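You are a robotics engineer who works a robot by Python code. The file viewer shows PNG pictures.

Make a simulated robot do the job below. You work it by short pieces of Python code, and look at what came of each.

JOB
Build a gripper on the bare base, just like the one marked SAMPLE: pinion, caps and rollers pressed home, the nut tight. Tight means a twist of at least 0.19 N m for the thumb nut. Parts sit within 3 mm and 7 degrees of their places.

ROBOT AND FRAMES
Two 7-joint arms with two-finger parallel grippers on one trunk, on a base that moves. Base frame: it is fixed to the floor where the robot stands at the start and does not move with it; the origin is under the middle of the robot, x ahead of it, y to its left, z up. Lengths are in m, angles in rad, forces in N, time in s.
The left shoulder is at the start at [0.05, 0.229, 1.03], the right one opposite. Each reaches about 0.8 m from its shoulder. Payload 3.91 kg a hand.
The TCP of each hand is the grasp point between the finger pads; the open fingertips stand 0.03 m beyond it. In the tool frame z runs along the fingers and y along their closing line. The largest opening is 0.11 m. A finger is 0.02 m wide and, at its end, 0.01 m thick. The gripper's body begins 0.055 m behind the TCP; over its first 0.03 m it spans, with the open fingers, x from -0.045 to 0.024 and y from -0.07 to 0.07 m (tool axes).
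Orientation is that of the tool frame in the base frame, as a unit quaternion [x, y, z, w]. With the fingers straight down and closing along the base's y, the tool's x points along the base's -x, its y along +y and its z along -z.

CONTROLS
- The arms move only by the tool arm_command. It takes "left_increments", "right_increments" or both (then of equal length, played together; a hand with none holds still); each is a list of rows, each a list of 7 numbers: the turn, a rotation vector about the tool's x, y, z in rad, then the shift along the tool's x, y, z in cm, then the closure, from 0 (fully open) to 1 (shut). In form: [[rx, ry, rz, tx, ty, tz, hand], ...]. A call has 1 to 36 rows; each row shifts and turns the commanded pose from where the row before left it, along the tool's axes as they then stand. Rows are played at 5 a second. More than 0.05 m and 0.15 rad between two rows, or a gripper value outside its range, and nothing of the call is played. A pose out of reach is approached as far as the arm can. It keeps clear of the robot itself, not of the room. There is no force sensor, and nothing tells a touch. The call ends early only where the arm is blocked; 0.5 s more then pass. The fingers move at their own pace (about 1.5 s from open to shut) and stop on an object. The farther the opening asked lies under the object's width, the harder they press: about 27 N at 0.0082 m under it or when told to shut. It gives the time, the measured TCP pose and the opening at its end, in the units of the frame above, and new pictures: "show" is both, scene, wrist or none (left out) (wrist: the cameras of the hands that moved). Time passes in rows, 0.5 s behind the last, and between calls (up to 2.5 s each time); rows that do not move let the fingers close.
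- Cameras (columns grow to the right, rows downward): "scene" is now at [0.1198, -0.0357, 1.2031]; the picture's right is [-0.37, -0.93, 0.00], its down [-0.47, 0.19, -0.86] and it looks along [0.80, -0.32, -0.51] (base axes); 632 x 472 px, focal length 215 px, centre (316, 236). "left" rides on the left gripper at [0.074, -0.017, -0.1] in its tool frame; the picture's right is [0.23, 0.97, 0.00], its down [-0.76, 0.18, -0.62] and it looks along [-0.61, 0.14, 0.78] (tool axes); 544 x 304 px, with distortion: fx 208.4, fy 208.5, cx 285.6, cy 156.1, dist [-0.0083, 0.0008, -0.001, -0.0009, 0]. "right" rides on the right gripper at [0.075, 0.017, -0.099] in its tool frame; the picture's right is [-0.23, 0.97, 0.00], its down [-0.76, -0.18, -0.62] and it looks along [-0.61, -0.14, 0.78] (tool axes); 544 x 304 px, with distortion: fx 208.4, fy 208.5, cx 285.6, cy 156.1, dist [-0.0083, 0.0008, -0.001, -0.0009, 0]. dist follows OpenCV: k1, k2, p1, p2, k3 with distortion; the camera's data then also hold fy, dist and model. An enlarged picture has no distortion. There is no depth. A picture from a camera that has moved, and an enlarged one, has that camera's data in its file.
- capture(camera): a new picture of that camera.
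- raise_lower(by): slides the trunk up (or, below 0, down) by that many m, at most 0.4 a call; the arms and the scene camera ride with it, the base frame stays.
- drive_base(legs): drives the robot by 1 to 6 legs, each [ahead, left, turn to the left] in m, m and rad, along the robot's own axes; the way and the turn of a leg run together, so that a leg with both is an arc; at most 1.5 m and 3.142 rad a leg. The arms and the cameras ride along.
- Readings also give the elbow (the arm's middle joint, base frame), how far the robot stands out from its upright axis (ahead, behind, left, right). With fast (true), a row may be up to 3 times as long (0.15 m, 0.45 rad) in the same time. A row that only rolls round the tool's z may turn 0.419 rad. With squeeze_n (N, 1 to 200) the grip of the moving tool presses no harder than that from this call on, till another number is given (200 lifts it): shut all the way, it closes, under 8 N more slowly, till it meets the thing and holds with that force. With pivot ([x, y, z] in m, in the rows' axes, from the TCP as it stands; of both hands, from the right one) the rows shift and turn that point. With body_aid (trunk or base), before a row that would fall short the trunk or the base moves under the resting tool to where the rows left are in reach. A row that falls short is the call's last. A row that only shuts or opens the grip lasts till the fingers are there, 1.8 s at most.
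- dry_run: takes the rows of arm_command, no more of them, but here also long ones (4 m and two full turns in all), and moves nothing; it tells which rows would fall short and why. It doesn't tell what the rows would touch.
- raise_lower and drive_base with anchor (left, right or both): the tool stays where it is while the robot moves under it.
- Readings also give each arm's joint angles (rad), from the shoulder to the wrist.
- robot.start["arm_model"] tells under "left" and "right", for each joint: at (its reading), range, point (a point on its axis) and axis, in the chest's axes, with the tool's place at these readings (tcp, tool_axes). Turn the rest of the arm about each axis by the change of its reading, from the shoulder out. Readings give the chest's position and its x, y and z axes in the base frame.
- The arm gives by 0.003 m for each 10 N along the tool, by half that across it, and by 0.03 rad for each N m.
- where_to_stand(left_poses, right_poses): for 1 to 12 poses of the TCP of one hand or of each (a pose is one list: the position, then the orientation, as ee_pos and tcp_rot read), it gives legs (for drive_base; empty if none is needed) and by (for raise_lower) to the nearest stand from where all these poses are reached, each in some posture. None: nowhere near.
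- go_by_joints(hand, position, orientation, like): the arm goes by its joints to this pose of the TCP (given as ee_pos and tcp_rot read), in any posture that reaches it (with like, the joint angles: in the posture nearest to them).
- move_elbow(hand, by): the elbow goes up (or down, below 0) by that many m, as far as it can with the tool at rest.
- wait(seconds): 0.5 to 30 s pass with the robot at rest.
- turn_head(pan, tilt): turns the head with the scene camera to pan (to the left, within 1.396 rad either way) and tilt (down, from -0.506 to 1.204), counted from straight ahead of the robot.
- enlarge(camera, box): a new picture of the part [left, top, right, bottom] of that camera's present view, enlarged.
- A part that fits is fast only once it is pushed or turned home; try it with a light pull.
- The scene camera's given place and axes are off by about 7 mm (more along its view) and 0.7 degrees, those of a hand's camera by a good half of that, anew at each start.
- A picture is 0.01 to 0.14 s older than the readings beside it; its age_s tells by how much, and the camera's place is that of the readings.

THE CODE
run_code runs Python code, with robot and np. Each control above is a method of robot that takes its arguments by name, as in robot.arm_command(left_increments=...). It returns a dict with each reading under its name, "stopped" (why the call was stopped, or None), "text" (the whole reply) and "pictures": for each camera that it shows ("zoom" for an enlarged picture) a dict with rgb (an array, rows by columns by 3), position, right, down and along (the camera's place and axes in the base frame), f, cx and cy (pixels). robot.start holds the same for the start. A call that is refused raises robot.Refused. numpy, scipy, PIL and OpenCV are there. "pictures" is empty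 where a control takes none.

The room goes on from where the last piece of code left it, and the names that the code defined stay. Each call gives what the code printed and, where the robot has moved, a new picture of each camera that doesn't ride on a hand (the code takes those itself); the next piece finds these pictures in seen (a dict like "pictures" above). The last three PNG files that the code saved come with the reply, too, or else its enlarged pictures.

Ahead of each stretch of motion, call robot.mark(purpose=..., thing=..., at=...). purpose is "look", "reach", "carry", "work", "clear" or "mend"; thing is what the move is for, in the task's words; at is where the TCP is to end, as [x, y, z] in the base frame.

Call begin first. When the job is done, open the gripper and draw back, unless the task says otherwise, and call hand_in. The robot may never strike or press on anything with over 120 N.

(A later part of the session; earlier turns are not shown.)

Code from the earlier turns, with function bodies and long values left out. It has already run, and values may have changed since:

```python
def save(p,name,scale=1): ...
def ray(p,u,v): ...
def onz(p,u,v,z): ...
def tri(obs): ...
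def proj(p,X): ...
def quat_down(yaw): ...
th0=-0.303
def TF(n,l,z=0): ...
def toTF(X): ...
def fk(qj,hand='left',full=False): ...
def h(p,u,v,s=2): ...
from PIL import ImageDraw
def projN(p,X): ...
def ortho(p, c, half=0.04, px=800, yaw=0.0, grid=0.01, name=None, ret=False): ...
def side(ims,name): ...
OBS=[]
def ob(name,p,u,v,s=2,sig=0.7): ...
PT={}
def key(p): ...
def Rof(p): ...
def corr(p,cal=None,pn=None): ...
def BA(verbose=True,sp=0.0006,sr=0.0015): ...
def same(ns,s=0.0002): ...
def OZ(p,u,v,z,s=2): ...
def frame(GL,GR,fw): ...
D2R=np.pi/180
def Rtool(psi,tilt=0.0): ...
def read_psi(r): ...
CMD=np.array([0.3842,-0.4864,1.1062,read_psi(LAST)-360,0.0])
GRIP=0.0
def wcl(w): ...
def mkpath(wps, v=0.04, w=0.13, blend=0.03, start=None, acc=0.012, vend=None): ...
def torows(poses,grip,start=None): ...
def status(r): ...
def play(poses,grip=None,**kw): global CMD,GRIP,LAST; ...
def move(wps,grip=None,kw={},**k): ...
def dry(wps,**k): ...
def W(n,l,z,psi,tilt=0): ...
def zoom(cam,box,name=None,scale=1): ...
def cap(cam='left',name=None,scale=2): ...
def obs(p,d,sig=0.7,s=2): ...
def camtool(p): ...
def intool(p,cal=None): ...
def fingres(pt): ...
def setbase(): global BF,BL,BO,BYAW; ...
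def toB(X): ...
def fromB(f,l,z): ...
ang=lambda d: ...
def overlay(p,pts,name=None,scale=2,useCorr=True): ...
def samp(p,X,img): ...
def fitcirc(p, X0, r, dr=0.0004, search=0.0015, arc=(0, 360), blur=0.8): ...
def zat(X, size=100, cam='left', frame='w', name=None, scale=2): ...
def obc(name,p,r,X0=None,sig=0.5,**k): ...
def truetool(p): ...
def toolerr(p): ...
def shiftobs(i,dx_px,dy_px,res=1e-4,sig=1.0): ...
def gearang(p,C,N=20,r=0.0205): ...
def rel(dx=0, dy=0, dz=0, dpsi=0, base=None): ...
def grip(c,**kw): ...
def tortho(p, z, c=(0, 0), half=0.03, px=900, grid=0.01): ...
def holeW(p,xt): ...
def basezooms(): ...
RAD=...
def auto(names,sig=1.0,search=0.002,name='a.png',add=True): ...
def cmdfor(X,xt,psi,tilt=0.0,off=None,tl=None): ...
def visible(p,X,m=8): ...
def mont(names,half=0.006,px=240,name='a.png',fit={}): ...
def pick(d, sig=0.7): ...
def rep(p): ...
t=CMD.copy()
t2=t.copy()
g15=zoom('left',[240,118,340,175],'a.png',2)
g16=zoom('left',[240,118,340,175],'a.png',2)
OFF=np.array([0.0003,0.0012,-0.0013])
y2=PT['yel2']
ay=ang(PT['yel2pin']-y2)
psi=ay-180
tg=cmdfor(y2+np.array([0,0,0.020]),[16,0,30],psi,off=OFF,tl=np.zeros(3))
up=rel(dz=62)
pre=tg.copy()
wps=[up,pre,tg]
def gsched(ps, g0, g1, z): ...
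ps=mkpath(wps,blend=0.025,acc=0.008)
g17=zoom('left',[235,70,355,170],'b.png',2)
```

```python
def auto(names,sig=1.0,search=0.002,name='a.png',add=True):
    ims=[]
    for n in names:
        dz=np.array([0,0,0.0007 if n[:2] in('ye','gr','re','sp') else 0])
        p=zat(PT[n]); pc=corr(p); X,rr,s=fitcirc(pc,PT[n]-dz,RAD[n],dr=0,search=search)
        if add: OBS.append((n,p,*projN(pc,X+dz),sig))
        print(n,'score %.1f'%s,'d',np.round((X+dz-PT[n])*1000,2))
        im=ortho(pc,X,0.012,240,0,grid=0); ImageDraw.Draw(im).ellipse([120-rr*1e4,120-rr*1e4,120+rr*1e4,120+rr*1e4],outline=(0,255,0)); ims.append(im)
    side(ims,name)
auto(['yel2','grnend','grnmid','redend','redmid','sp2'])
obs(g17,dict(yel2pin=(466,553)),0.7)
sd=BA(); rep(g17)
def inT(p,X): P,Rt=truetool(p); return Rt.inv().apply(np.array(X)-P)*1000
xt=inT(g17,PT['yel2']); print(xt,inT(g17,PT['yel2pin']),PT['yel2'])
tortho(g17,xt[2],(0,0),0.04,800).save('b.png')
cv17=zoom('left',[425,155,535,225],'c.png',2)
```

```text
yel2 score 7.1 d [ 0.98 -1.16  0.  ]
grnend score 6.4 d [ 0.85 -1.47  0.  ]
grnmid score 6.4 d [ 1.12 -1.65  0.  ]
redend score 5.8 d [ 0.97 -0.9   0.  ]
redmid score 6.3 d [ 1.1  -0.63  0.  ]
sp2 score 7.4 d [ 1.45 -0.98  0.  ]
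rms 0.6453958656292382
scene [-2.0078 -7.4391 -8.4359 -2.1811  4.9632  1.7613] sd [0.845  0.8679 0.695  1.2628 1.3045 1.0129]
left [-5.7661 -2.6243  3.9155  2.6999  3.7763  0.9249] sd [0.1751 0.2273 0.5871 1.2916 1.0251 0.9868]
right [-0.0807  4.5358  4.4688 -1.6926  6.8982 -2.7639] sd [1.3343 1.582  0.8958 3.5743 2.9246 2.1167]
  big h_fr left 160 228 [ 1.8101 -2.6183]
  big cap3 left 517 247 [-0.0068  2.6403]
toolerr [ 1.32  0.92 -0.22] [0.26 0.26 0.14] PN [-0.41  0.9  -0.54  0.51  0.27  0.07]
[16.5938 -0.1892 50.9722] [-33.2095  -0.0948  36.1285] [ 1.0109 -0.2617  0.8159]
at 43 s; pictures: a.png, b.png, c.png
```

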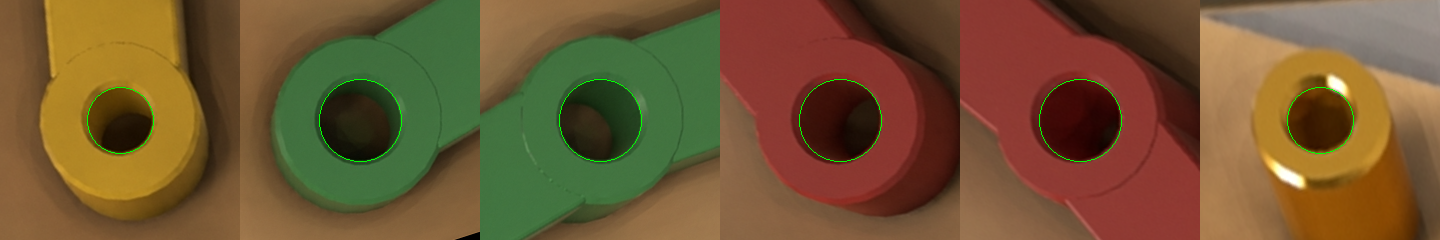

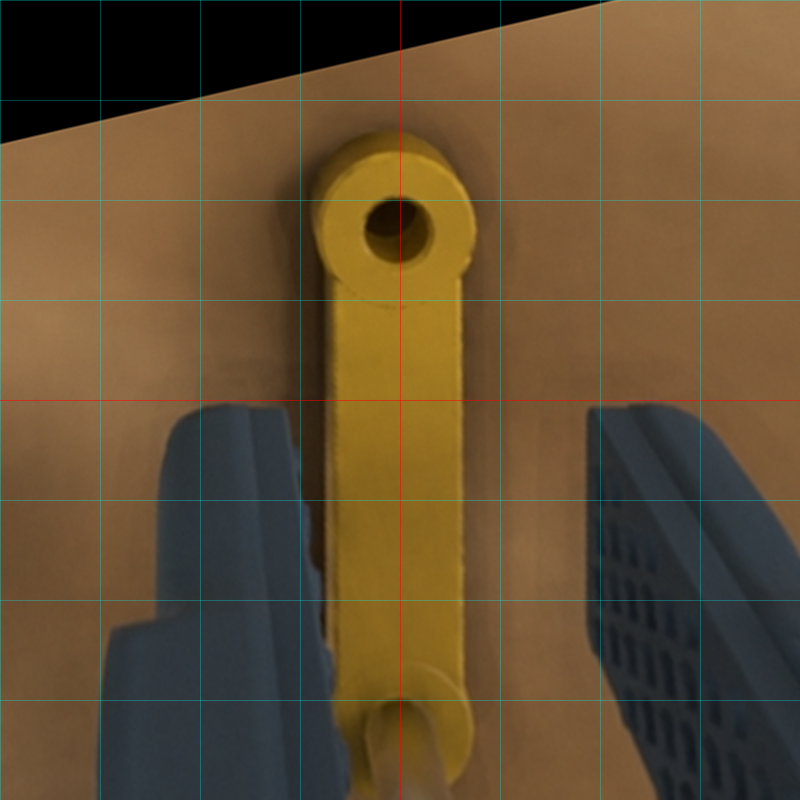

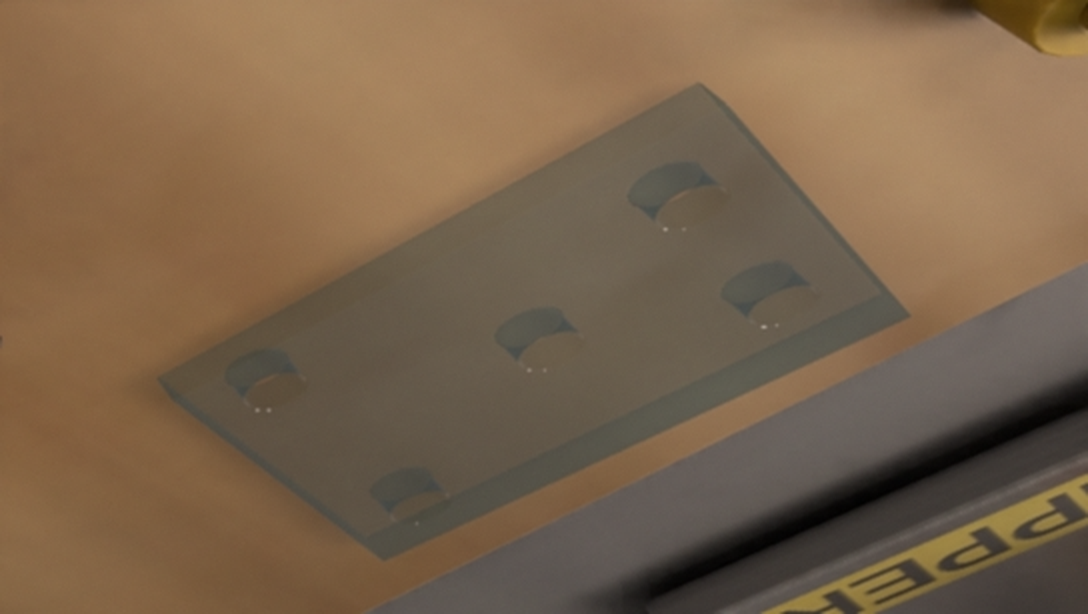

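```python
move([rel(0.6,-0.2,-27.5)],v=0.012,acc=0.005,vend=0.004)
grip(1.0,squeeze_n=15)
g18=zoom('left',[245,75,345,165],'b.png',2)
X,rr,s=fitcirc(intool(g18),[0.016,0,0.0242],0.0033,dr=0.0002); print(X*1000,rr,s)
print(onz(intool(g18),*h(g18,466,553)[1:],0.009))
tortho(g18,23.5,(0,0),0.04,800).save('a.png')
```

```text
t 44.7 stopped None | pos [1.0249, -0.2617, 0.8387] err mm [-0.8 -0.1 -0.8] rot deg [0.11 0.23 0.11] w 0.0241 
  q [1.482, 1.833, -1.508, 1.463, -1.543, 1.553, -1.913] elbowTF [0.842 0.269 1.033] chest [0.3537, -0.0352, 1.0282]
t 45.9 stopped None | pos [1.0257, -0.2607, 0.8381] err mm [-0.   0.9 -1.4] rot deg [0.11 0.23 0.11] w 0.012 
  q [1.482, 1.831, -1.506, 1.457, -1.543, 1.553, -1.916] elbowTF [0.844 0.267 1.035] chest [0.3536, -0.0352, 1.0282]
[14.5196  0.2896 24.2   ] 0.0034082258259830987 6.60229217725612
[-0.0079 -0.0046  0.009 ]
at 46 s; pictures: scene, b.png, a.png
```

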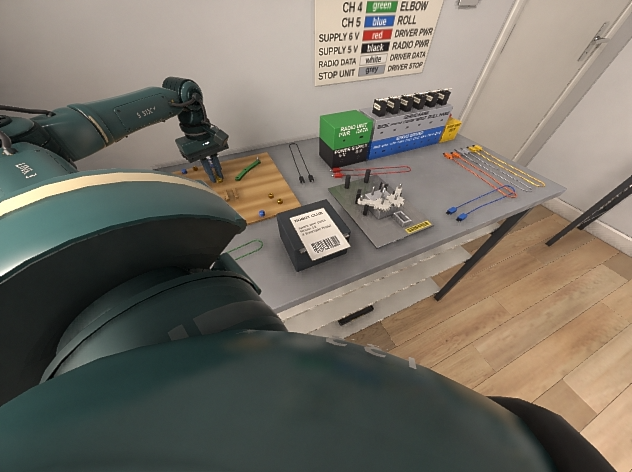

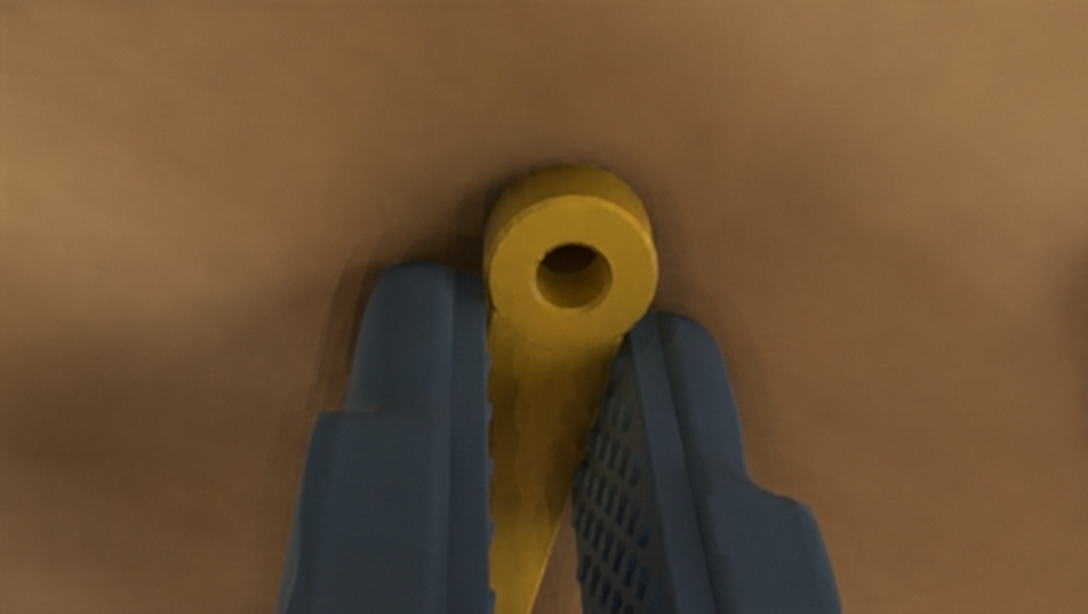

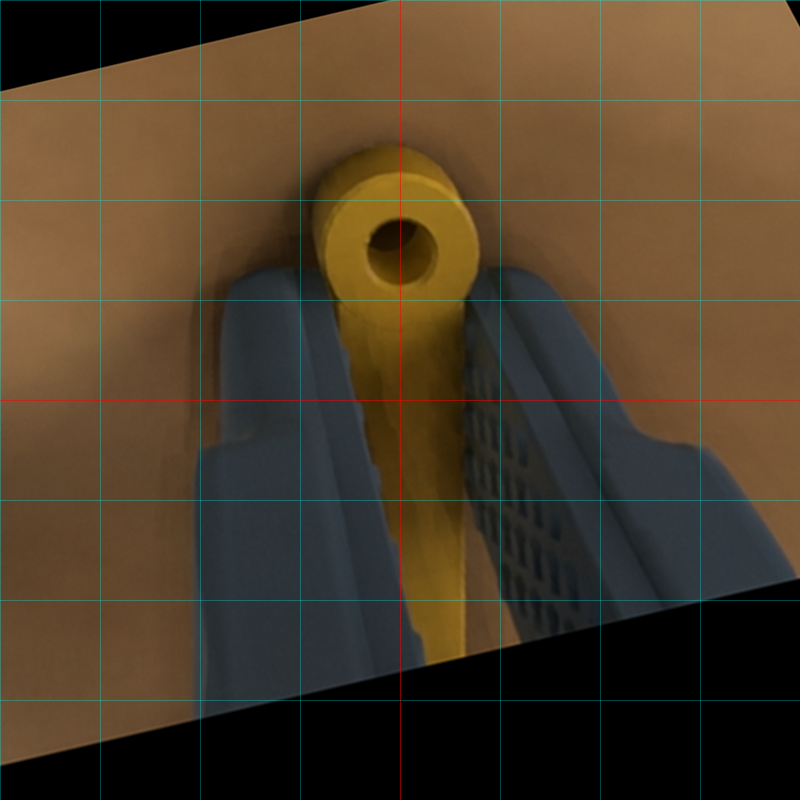

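```python
setbase(); BY=(BYAW-th0)/D2R
OFFB=np.array([0.0010,0.0005,-0.0012]); TILTB=np.array([0.24,0.25,0])*D2R
HX=[15.0,0.1,30.8]
tg=cmdfor(PT['YL']+np.array([0,0,0.0035]),HX,BY-130)
up=rel(dz=90); pre=tg.copy(); pre[2]=0.935
robot.mark(purpose='carry',thing='yellow link',at=[float(tg[0]),float(tg[1]),0.868])
move([up,pre,tg],blend=0.03,vend=0.006)
l19=cap('left','b.png'); g19=zoom('left',[245,75,345,165]); s19=zoom('scene',[340,165,430,232],'c.png',2)
mont(['YR','GL','GR','screw','h_fr','h_nr','h_nl','postL','postR'],half=0.008,px=300,fit={})
X,rr,s=fitcirc(intool(g19),[0.015,0,0.0235],0.0033,dr=0.0002); print(X*1000,rr,s)
```

```text
t 49.9 stopped None | pos [0.6654, -0.5114, 0.8977] err mm [-0.8 -0.6  0.4] rot deg [0.12 0.4  0.  ] w 0.012 
  q [1.546, 0.92, -1.358, 1.621, -1.571, 1.761, -0.339] elbowTF [ 0.869 -0.008  1.028] chest [0.3525, -0.035, 1.0299]
[14.793   0.2643 23.5   ] 0.003310437852931316 5.905004934049933
at 50 s; pictures: scene, b.png, c.png, a.png
```

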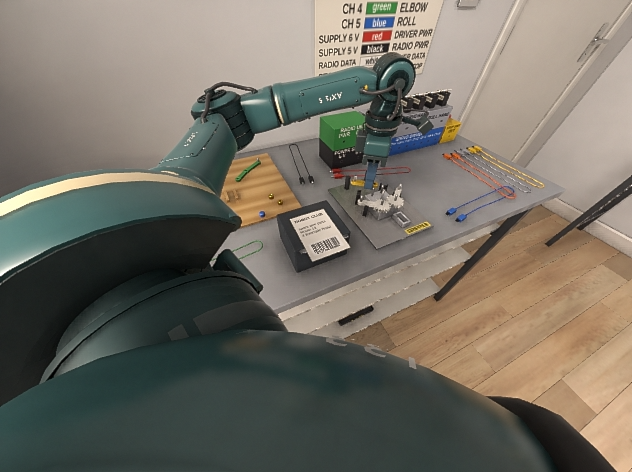

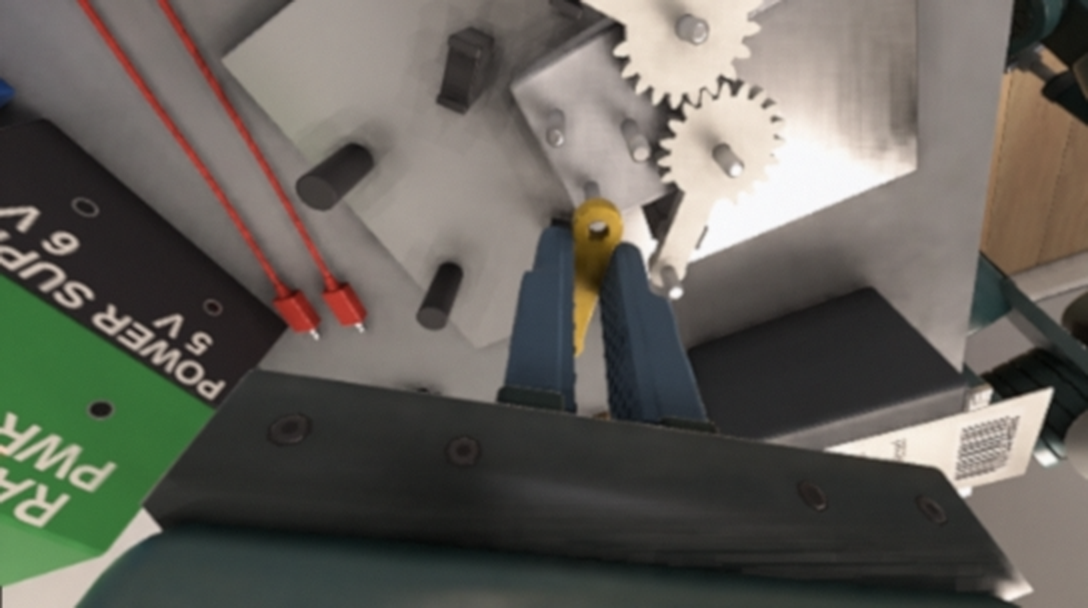

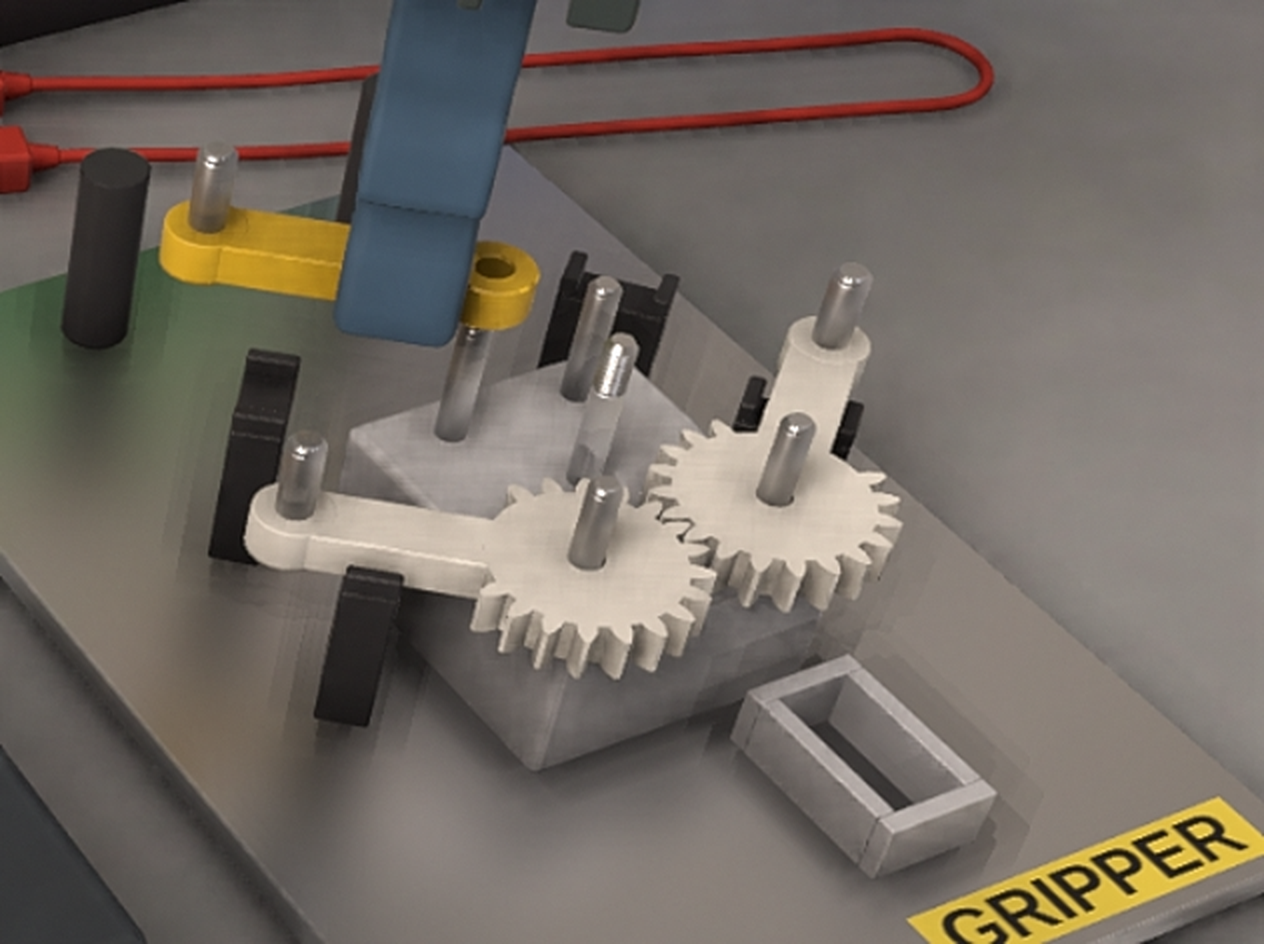

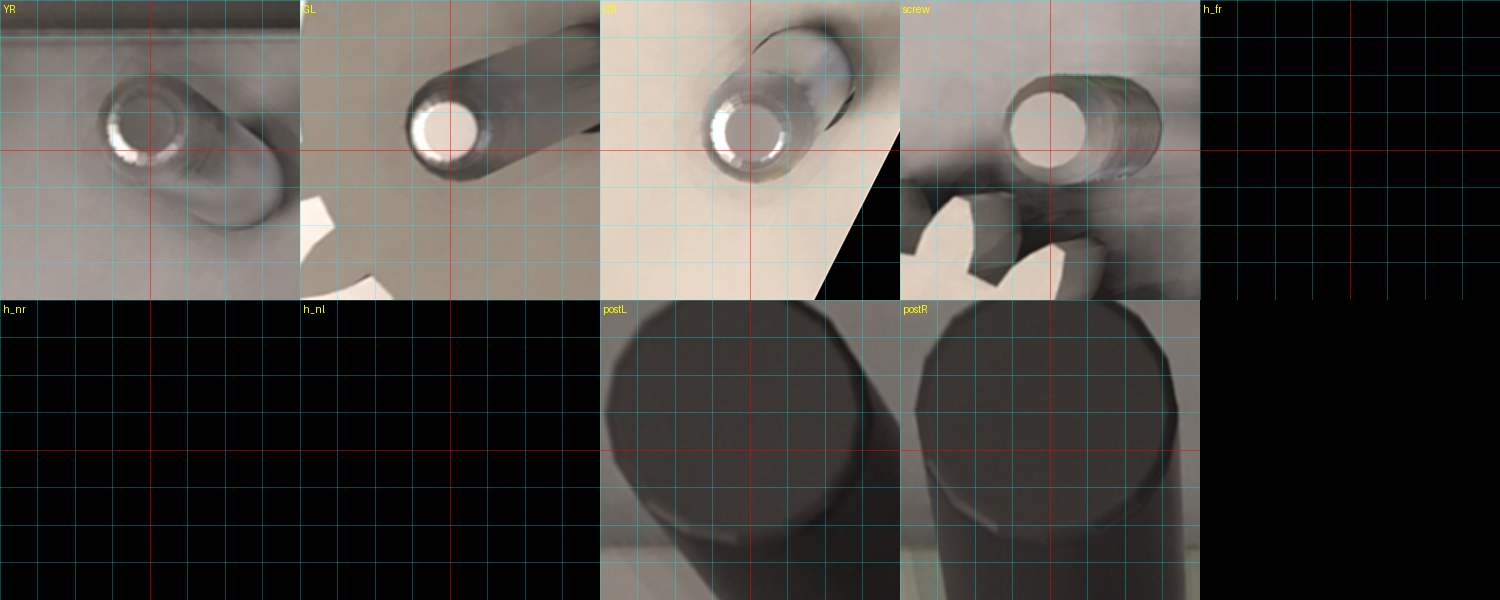

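```python
pick(dict(YR=(147,123),GL=(450,130),GR=(753,130),screw=(1048,129)),0.6);pick(dict(postL=(735,412),postR=(1047,410)),1.0)
obs(s19,dict(YR=(604,285),GR=(798,420),GL=(604,485),screw=(621,342),postL=(115,169),h_nl=(893,811),h_nr=(964,784),h_fr=(843,675),h_fl=(775,701)))
sd=BA(); setbase(); rep(g19)
uv=projN(intool(g19),X-np.array([0,0,0.0007]))
H,e=tri([(corr(g19),*uv),h(corr(s19),495,266)]); print('hole top by two views',toB(H),inT(g19,H),e)
print('YL',toB(PT['YL']),'d',(PT['YL']-holeW(g19,[14.8,0.25,30.8]))*1000,(BYAW-th0)/D2R)
q=zoom('left',[290,110,380,161]); PT['pGL']=tri([h(corr(s19),307,441),h(corr(l19),677,291)])[0]; print(toB(PT['pGL']))
mont(['pGL'],half=0.008,px=400)
```

```text
rms 0.6441086240294066
scene [-1.8906 -7.6301 -8.5781 -2.1691  4.8004  1.5903] sd [0.8254 0.8528 0.6858 1.2471 1.2839 0.9924]
left [-5.7723 -2.5249  3.7967  3.31    3.8488  0.8941] sd [0.1729 0.222  0.5751 1.2373 1.0085 0.9713]
right [-0.2016  4.7793  4.3167 -1.5057  7.0493 -3.0664] sd [1.3329 1.5832 0.8904 3.5716 2.9278 2.1155]
  big h_fr left 160 228 [ 2.0319 -2.7739]
  big cap3 left 517 247 [0.0028 2.6148]
toolerr [ 0.63  0.45 -0.16] [ 0.1   0.47 -0.17] PN [-0.74  0.37 -0.74  0.67  1.97 -2.18]
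hole top by two views [ 45.1584  13.7545 874.9771] [15.2345  0.1916 22.2395] [np.float64(0.00015773218612317717), np.float64(0.00015773218612304187)]
YL [ 45.8868  13.9705 862.0279] d [ 0.4994 -0.3006 -4.3869] 1.0034763685544603
[ 31.6586  57.7602 860.6791]
at 50 s; pictures: a.png
```

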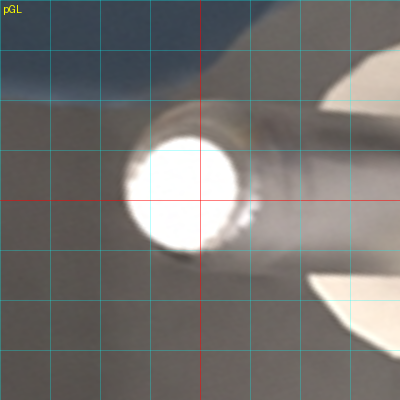

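```python
def insert(d,depth,dpsi=0,first=0.002,v=0.005):
    t=CMD.copy(); t[:3]+=np.array([d[0],d[1],-first]); t[3]+=dpsi; t2=t.copy(); t2[2]=CMD[2]-depth
    a=mkpath([t],v=0.002,acc=0.002); return play(a+mkpath([t2],v=v,acc=0.0018,start=t,vend=0.0025))
print(PT['postL'][2]-0.008)
insert([0.00065,-0.0001],0.0293,0.0,first=0.003)
g20=zoom('left',[245,75,345,165],'a.png',2); s20=zoom('scene',[345,172,415,225],'b.png',2)
```

```text
0.8378163103215076
t 51.9 stopped None | pos [0.6669, -0.5113, 0.8682] err mm [ 0.1 -0.4  0.2] rot deg [-0.1   0.33 -0.25] w 0.012 
  q [1.494, 0.93, -1.374, 1.634, -1.604, 1.703, -0.342] elbowTF [ 0.871 -0.002  1.019] chest [0.3523, -0.0348, 1.03]
at 52 s; pictures: scene, a.png, b.png
```

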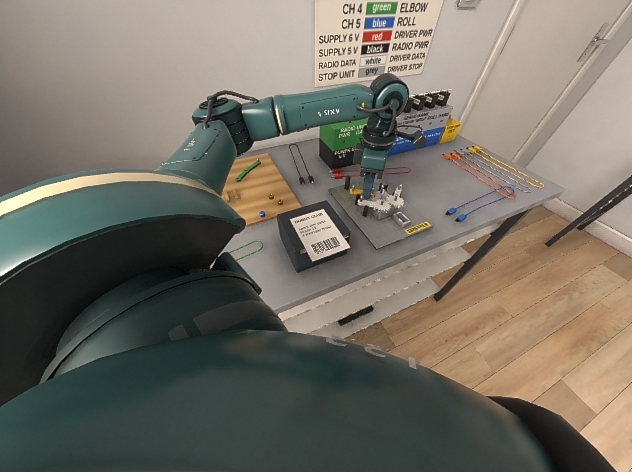

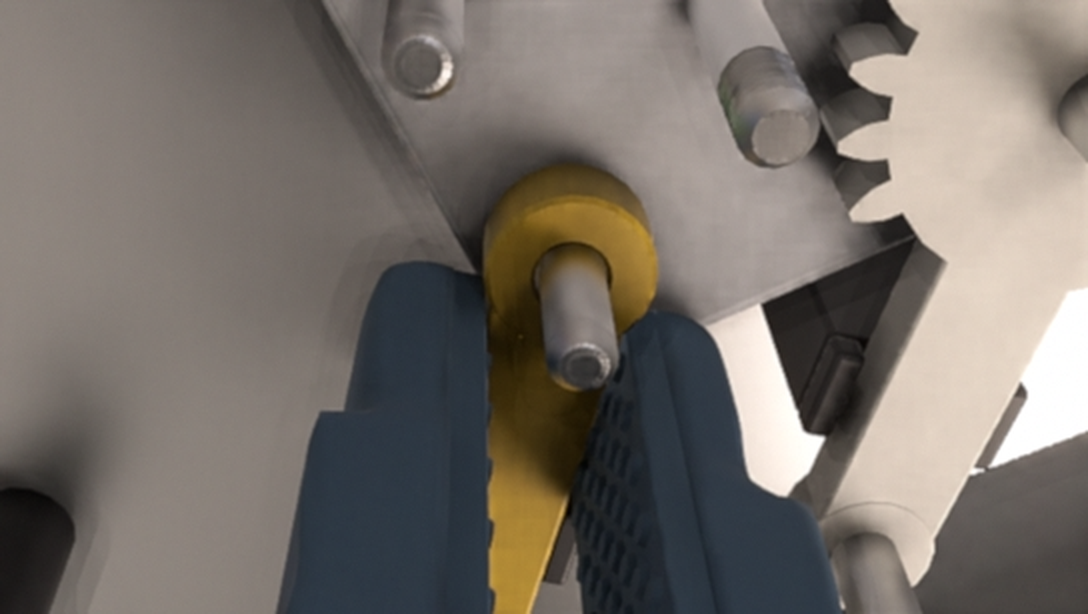

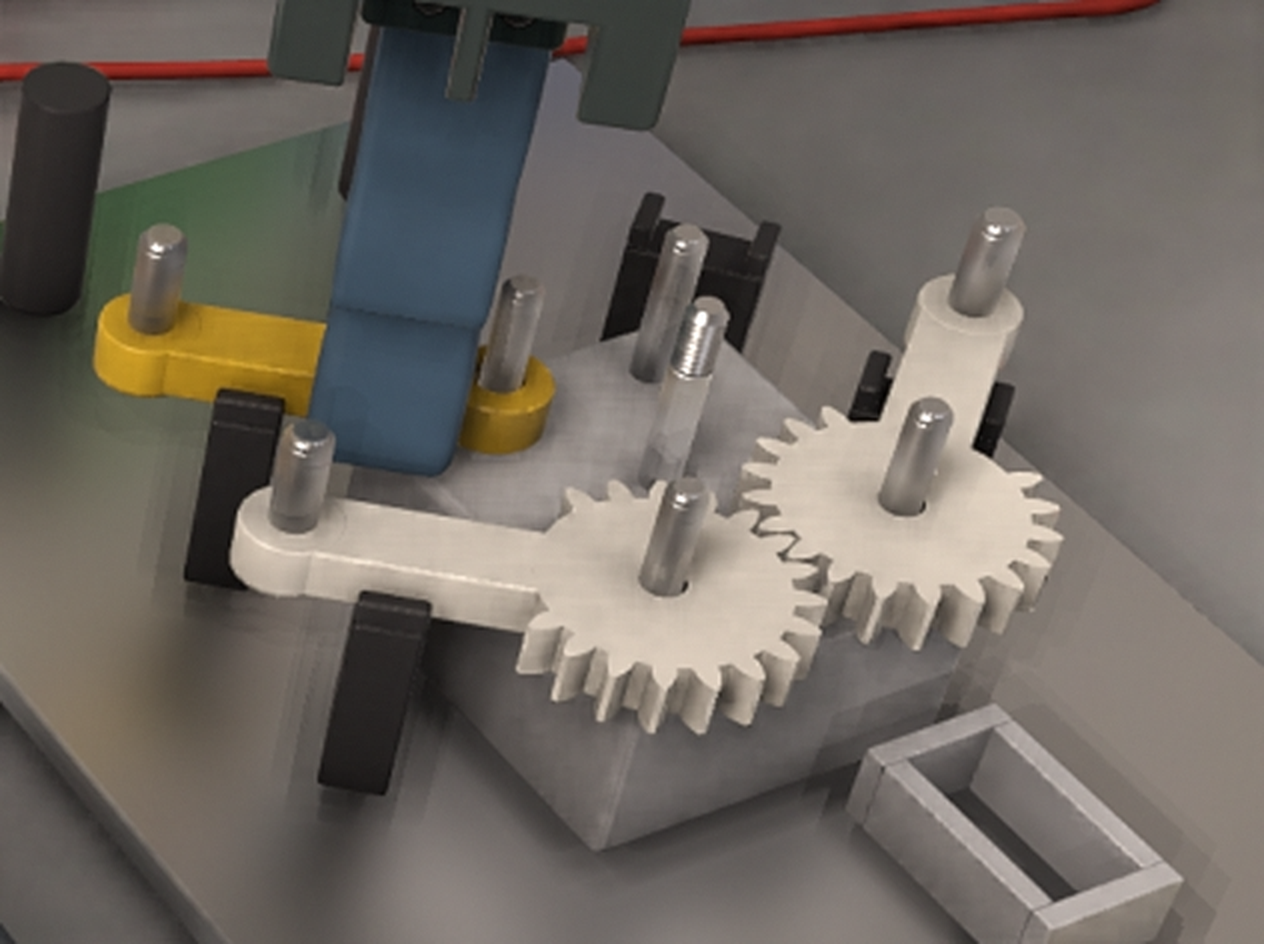

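```python
obs(g20,dict(YL=(583,366),YR=(420,66),screw=(782,137)),0.6)
def leave_to(tg,thing,opn,wnext,lift=62,zc=0.925,nxt='',extra=[]):
    robot.mark(purpose='clear',thing=thing,at=[float(CMD[0]),float(CMD[1]),float(CMD[2]+lift/1000)])
    if opn is not None: grip(wcl(opn))
    up=rel(dz=lift); pre=tg.copy(); pre[2]=zc
    wps=[up]+extra+[pre,tg]; r=dry(wps,blend=0.025,acc=0.008)
    if 'every row is in reach' not in r['text']: return
    robot.mark(purpose='reach',thing=nxt,at=[float(tg[0]),float(tg[1]),0.84])
    ps=mkpath(wps,blend=0.025,acc=0.008); play(ps,gsched(ps,GRIP,wcl(wnext),CMD[2]+0.04))
y1=PT['yel1']; ay=ang(PT['yel1pin']-y1); print(ay,y1)
tg=cmdfor(y1+np.array([0,0,0.022]),[-16,0,30],ay,off=np.array([0.0007,0.001,-0.001]),tl=np.zeros(3))
leave_to(tg,'yellow link',0.019,0.024,nxt='second yellow link')
l21=cap('left','a.png'); g21=zoom('left',[235,50,355,170],'b.png',2); s21=zoom('scene',[340,165,430,232],'c.png',2)
```

```text
-23.86839149727903 [0.9566 0.0053 0.8161]
t 52.5 stopped None | pos [0.6666, -0.5112, 0.8679] err mm [-0.2 -0.3 -0.1] rot deg [ 0.25 -0.04 -0.14] w 0.0194 
  q [1.496, 0.925, -1.377, 1.63, -1.606, 1.71, -0.34] elbowTF [ 0.871 -0.002  1.017] chest [0.3523, -0.0348, 1.0299]
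22 rows: every row is in reach
t 57.5 stopped None | pos [0.9699, -0.0078, 0.8696] err mm [ 2.  -1.6  0.5] rot deg [-0.04 -0.11 -0.1 ] w 0.0243 
  q [1.962, 2.562, -1.424, 1.88, -1.794, 2.009, 0.04] elbowTF [0.672 0.385 0.936] chest [0.3525, -0.0335, 1.0276]
at 58 s; pictures: scene, a.png, b.png, c.png
```

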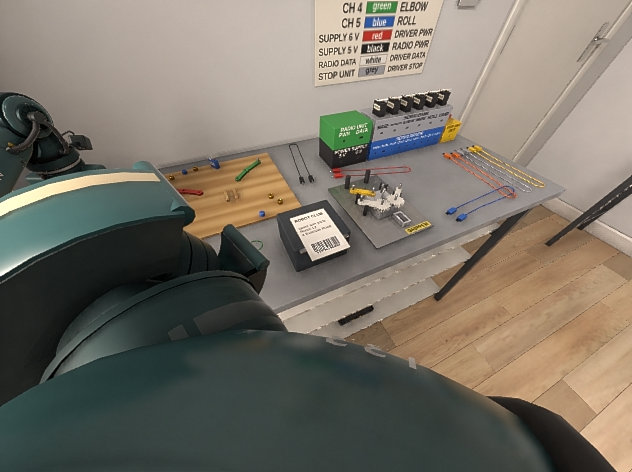

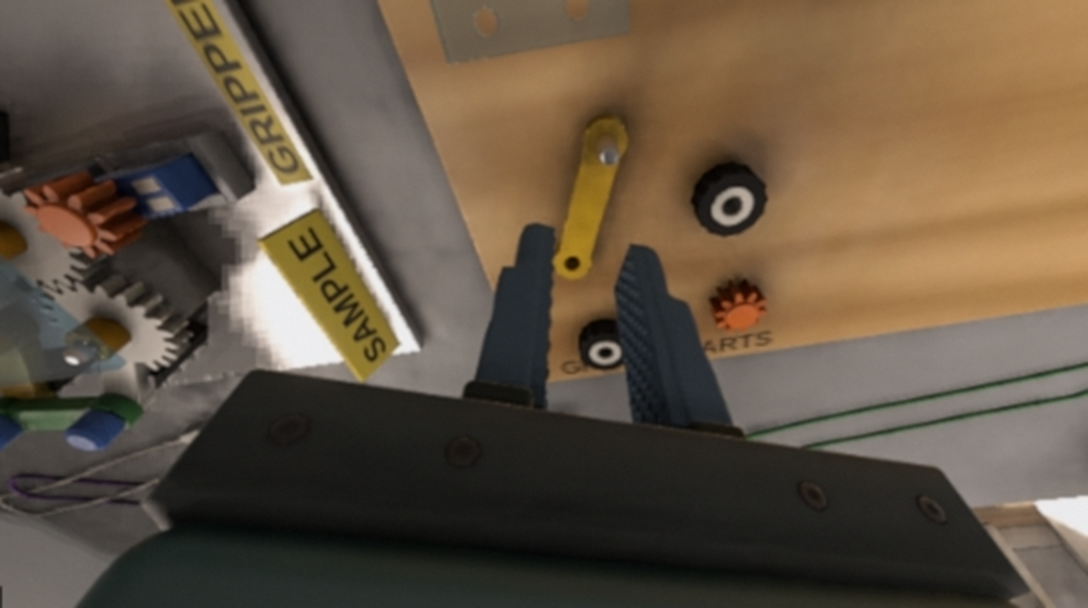

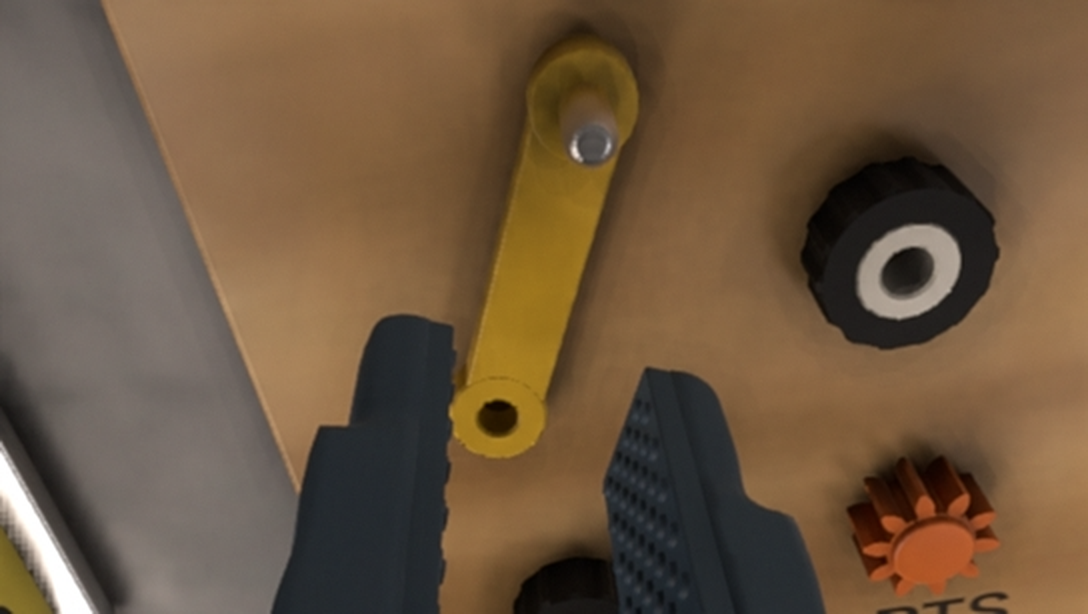

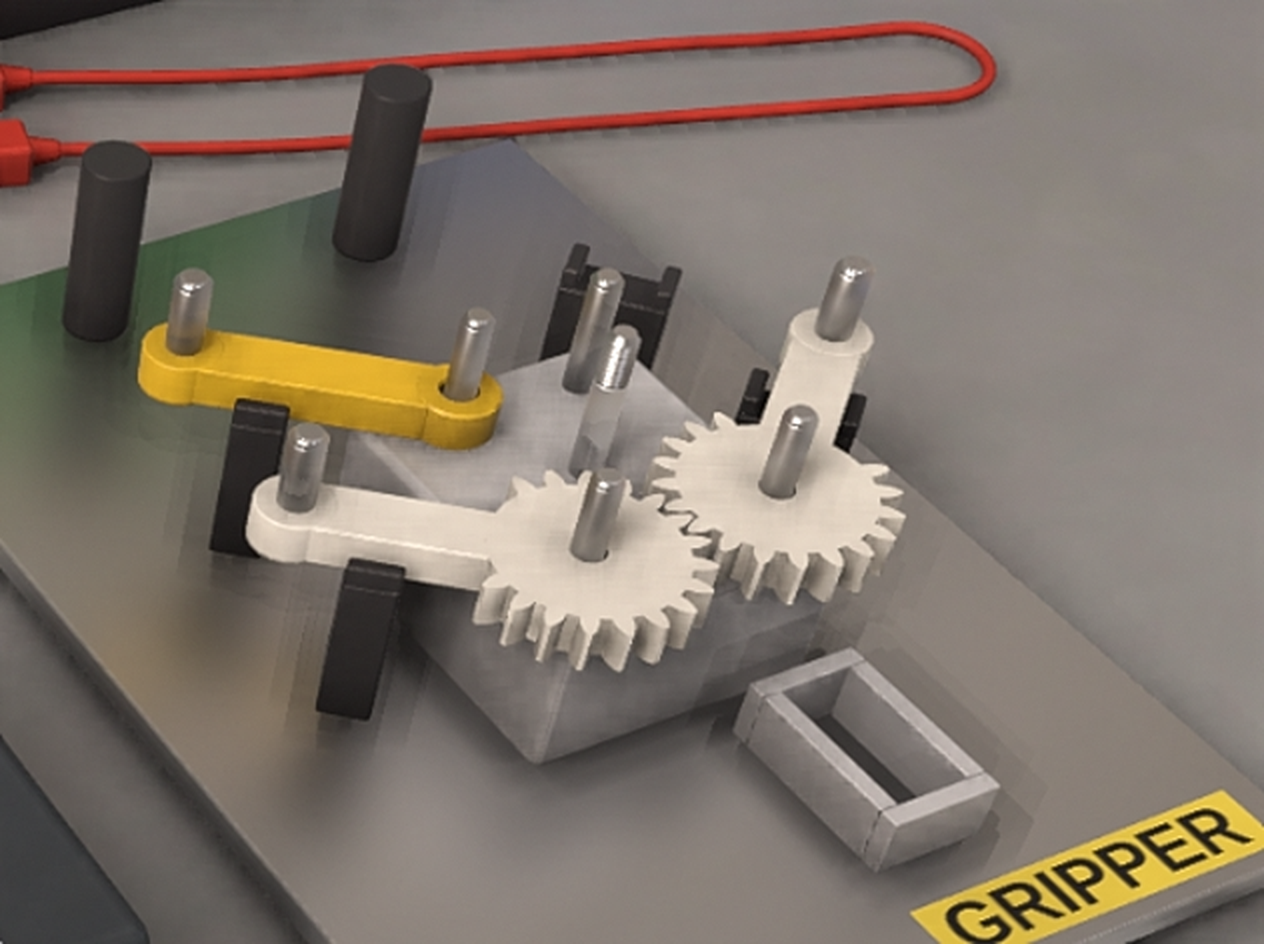

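```python
auto(['yel1','roller2','roller1'],search=0.003)
obs(g21,dict(yel1pin=(591,144),pinion=(930,553)),0.8)
sm21=zoom('left',[0,50,150,190],'b.png',2); cv21=zoom('left',[205,0,325,45]); pn21=zat(PT['pinion'],90)
sd=BA(); rep(g21)
xt=inT(g21,PT['yel1']); print(xt,inT(g21,PT['yel1pin']),PT['yel1'])
tortho(g21,xt[2],(8,0),0.04,800).save('c.png')
```

```text
yel1 score 7.0 d [0.32 0.02 0.  ]
roller2 score 10.3 d [-0.   -0.18  0.  ]
roller1 score 10.5 d [-0.49  0.43  0.  ]
rms 0.6495186265237177
scene [-1.9845 -7.761  -8.6506 -2.4183  4.9689  1.6906] sd [0.7981 0.8323 0.653  1.2236 1.2651 0.9625]
left [-5.795  -2.519   3.9503  3.4702  3.9946  1.0746] sd [0.1681 0.2176 0.5067 1.2267 0.9663 0.9209]
right [-0.1984  4.8464  4.2841 -1.3524  6.9866 -2.938 ] sd [1.3277 1.5803 0.8633 3.5645 2.9212 2.0857]
  big h_fr left 160 228 [ 2.007  -2.7834]
  big cap3 left 517 247 [0.0233 2.5944]
toolerr [ 1.78 -0.52  1.35] [ 0.04  0.16 -0.07] PN [-0.08 -0.01 -0.22 -0.32 -0.14  0.19]
[-17.4418  -0.6394  54.5756] [32.9513 -0.7148 39.7678] [0.9569 0.0053 0.816 ]
at 58 s; pictures: a.png, b.png, c.png
```

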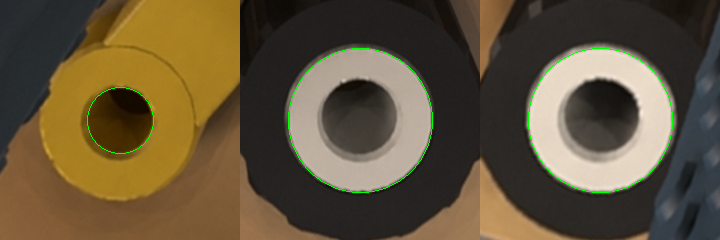

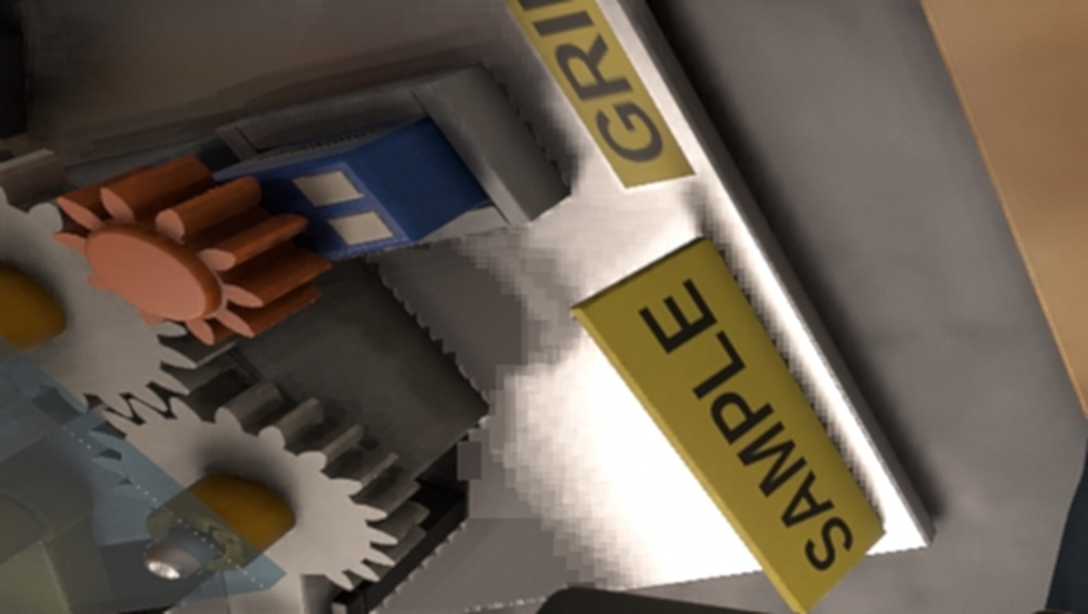

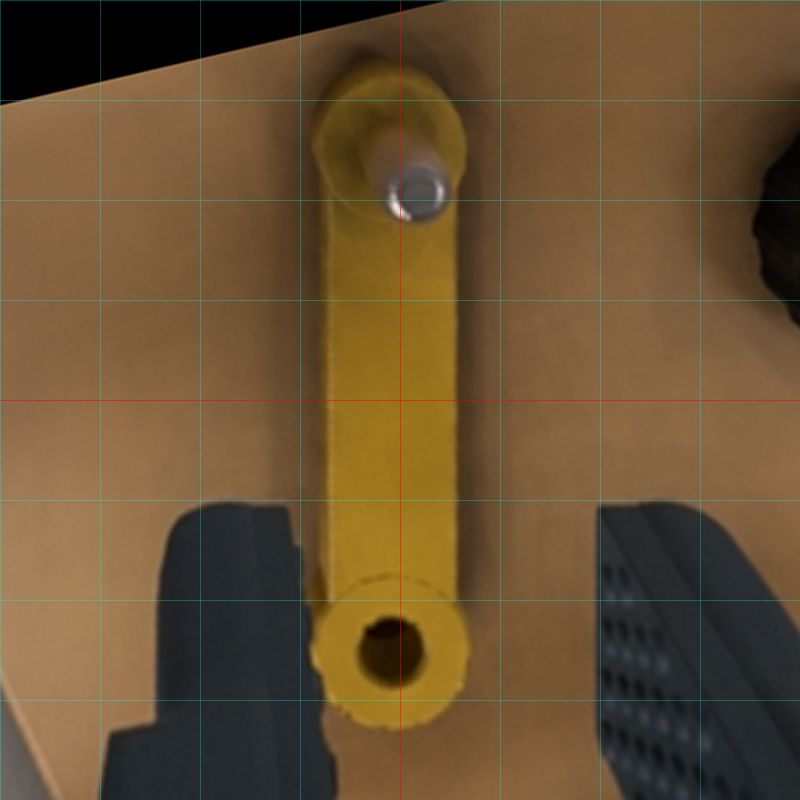

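```python
move([rel(-1.2,-0.6,-30.3)],v=0.012,acc=0.005,vend=0.004)
g22a=zoom('left',[250,105,340,175])
grip(1.0,squeeze_n=15)
g22=zoom('left',[245,65,345,175],'b.png',2); g22b=zoom('left',[250,105,340,175])
side([tortho(g22,23.5,(8,0),0.04,800),tortho(g22b,23.5,(-12,0),0.016,800,grid=0.002)],'a.png')
X,rr,s=fitcirc(intool(g22a),[-0.016,0,0.0242],0.0033,dr=0.0002); print(X*1000,rr,s)
tortho(g22a,23.5,(-12,0),0.016,800,grid=0.002).save('c.png')
```

```text
t 57.8 stopped None | pos [0.9699, -0.0079, 0.8696] err mm [ 2.5 -2.9 30.8] rot deg [-0.04 -0.11 -0.1 ] w 0.0243 
  q [1.96, 2.562, -1.424, 1.88, -1.794, 2.007, 0.04] elbowTF [0.676 0.386 0.938] chest [0.3525, -0.0335, 1.0276]
t 59.0 stopped None | pos [0.9699, -0.0079, 0.8696] err mm [ 2.5 -2.9 30.8] rot deg [-0.04 -0.11 -0.1 ] w 0.0006 
  q [1.96, 2.562, -1.424, 1.88, -1.794, 2.007, 0.04] elbowTF [0.676 0.386 0.938] chest [0.3525, -0.0335, 1.0276]
[-16.0322   1.4778  24.2   ] 0.0032187816210945213 1.3153387762728748
at 59 s; pictures: scene, b.png, a.png, c.png
```

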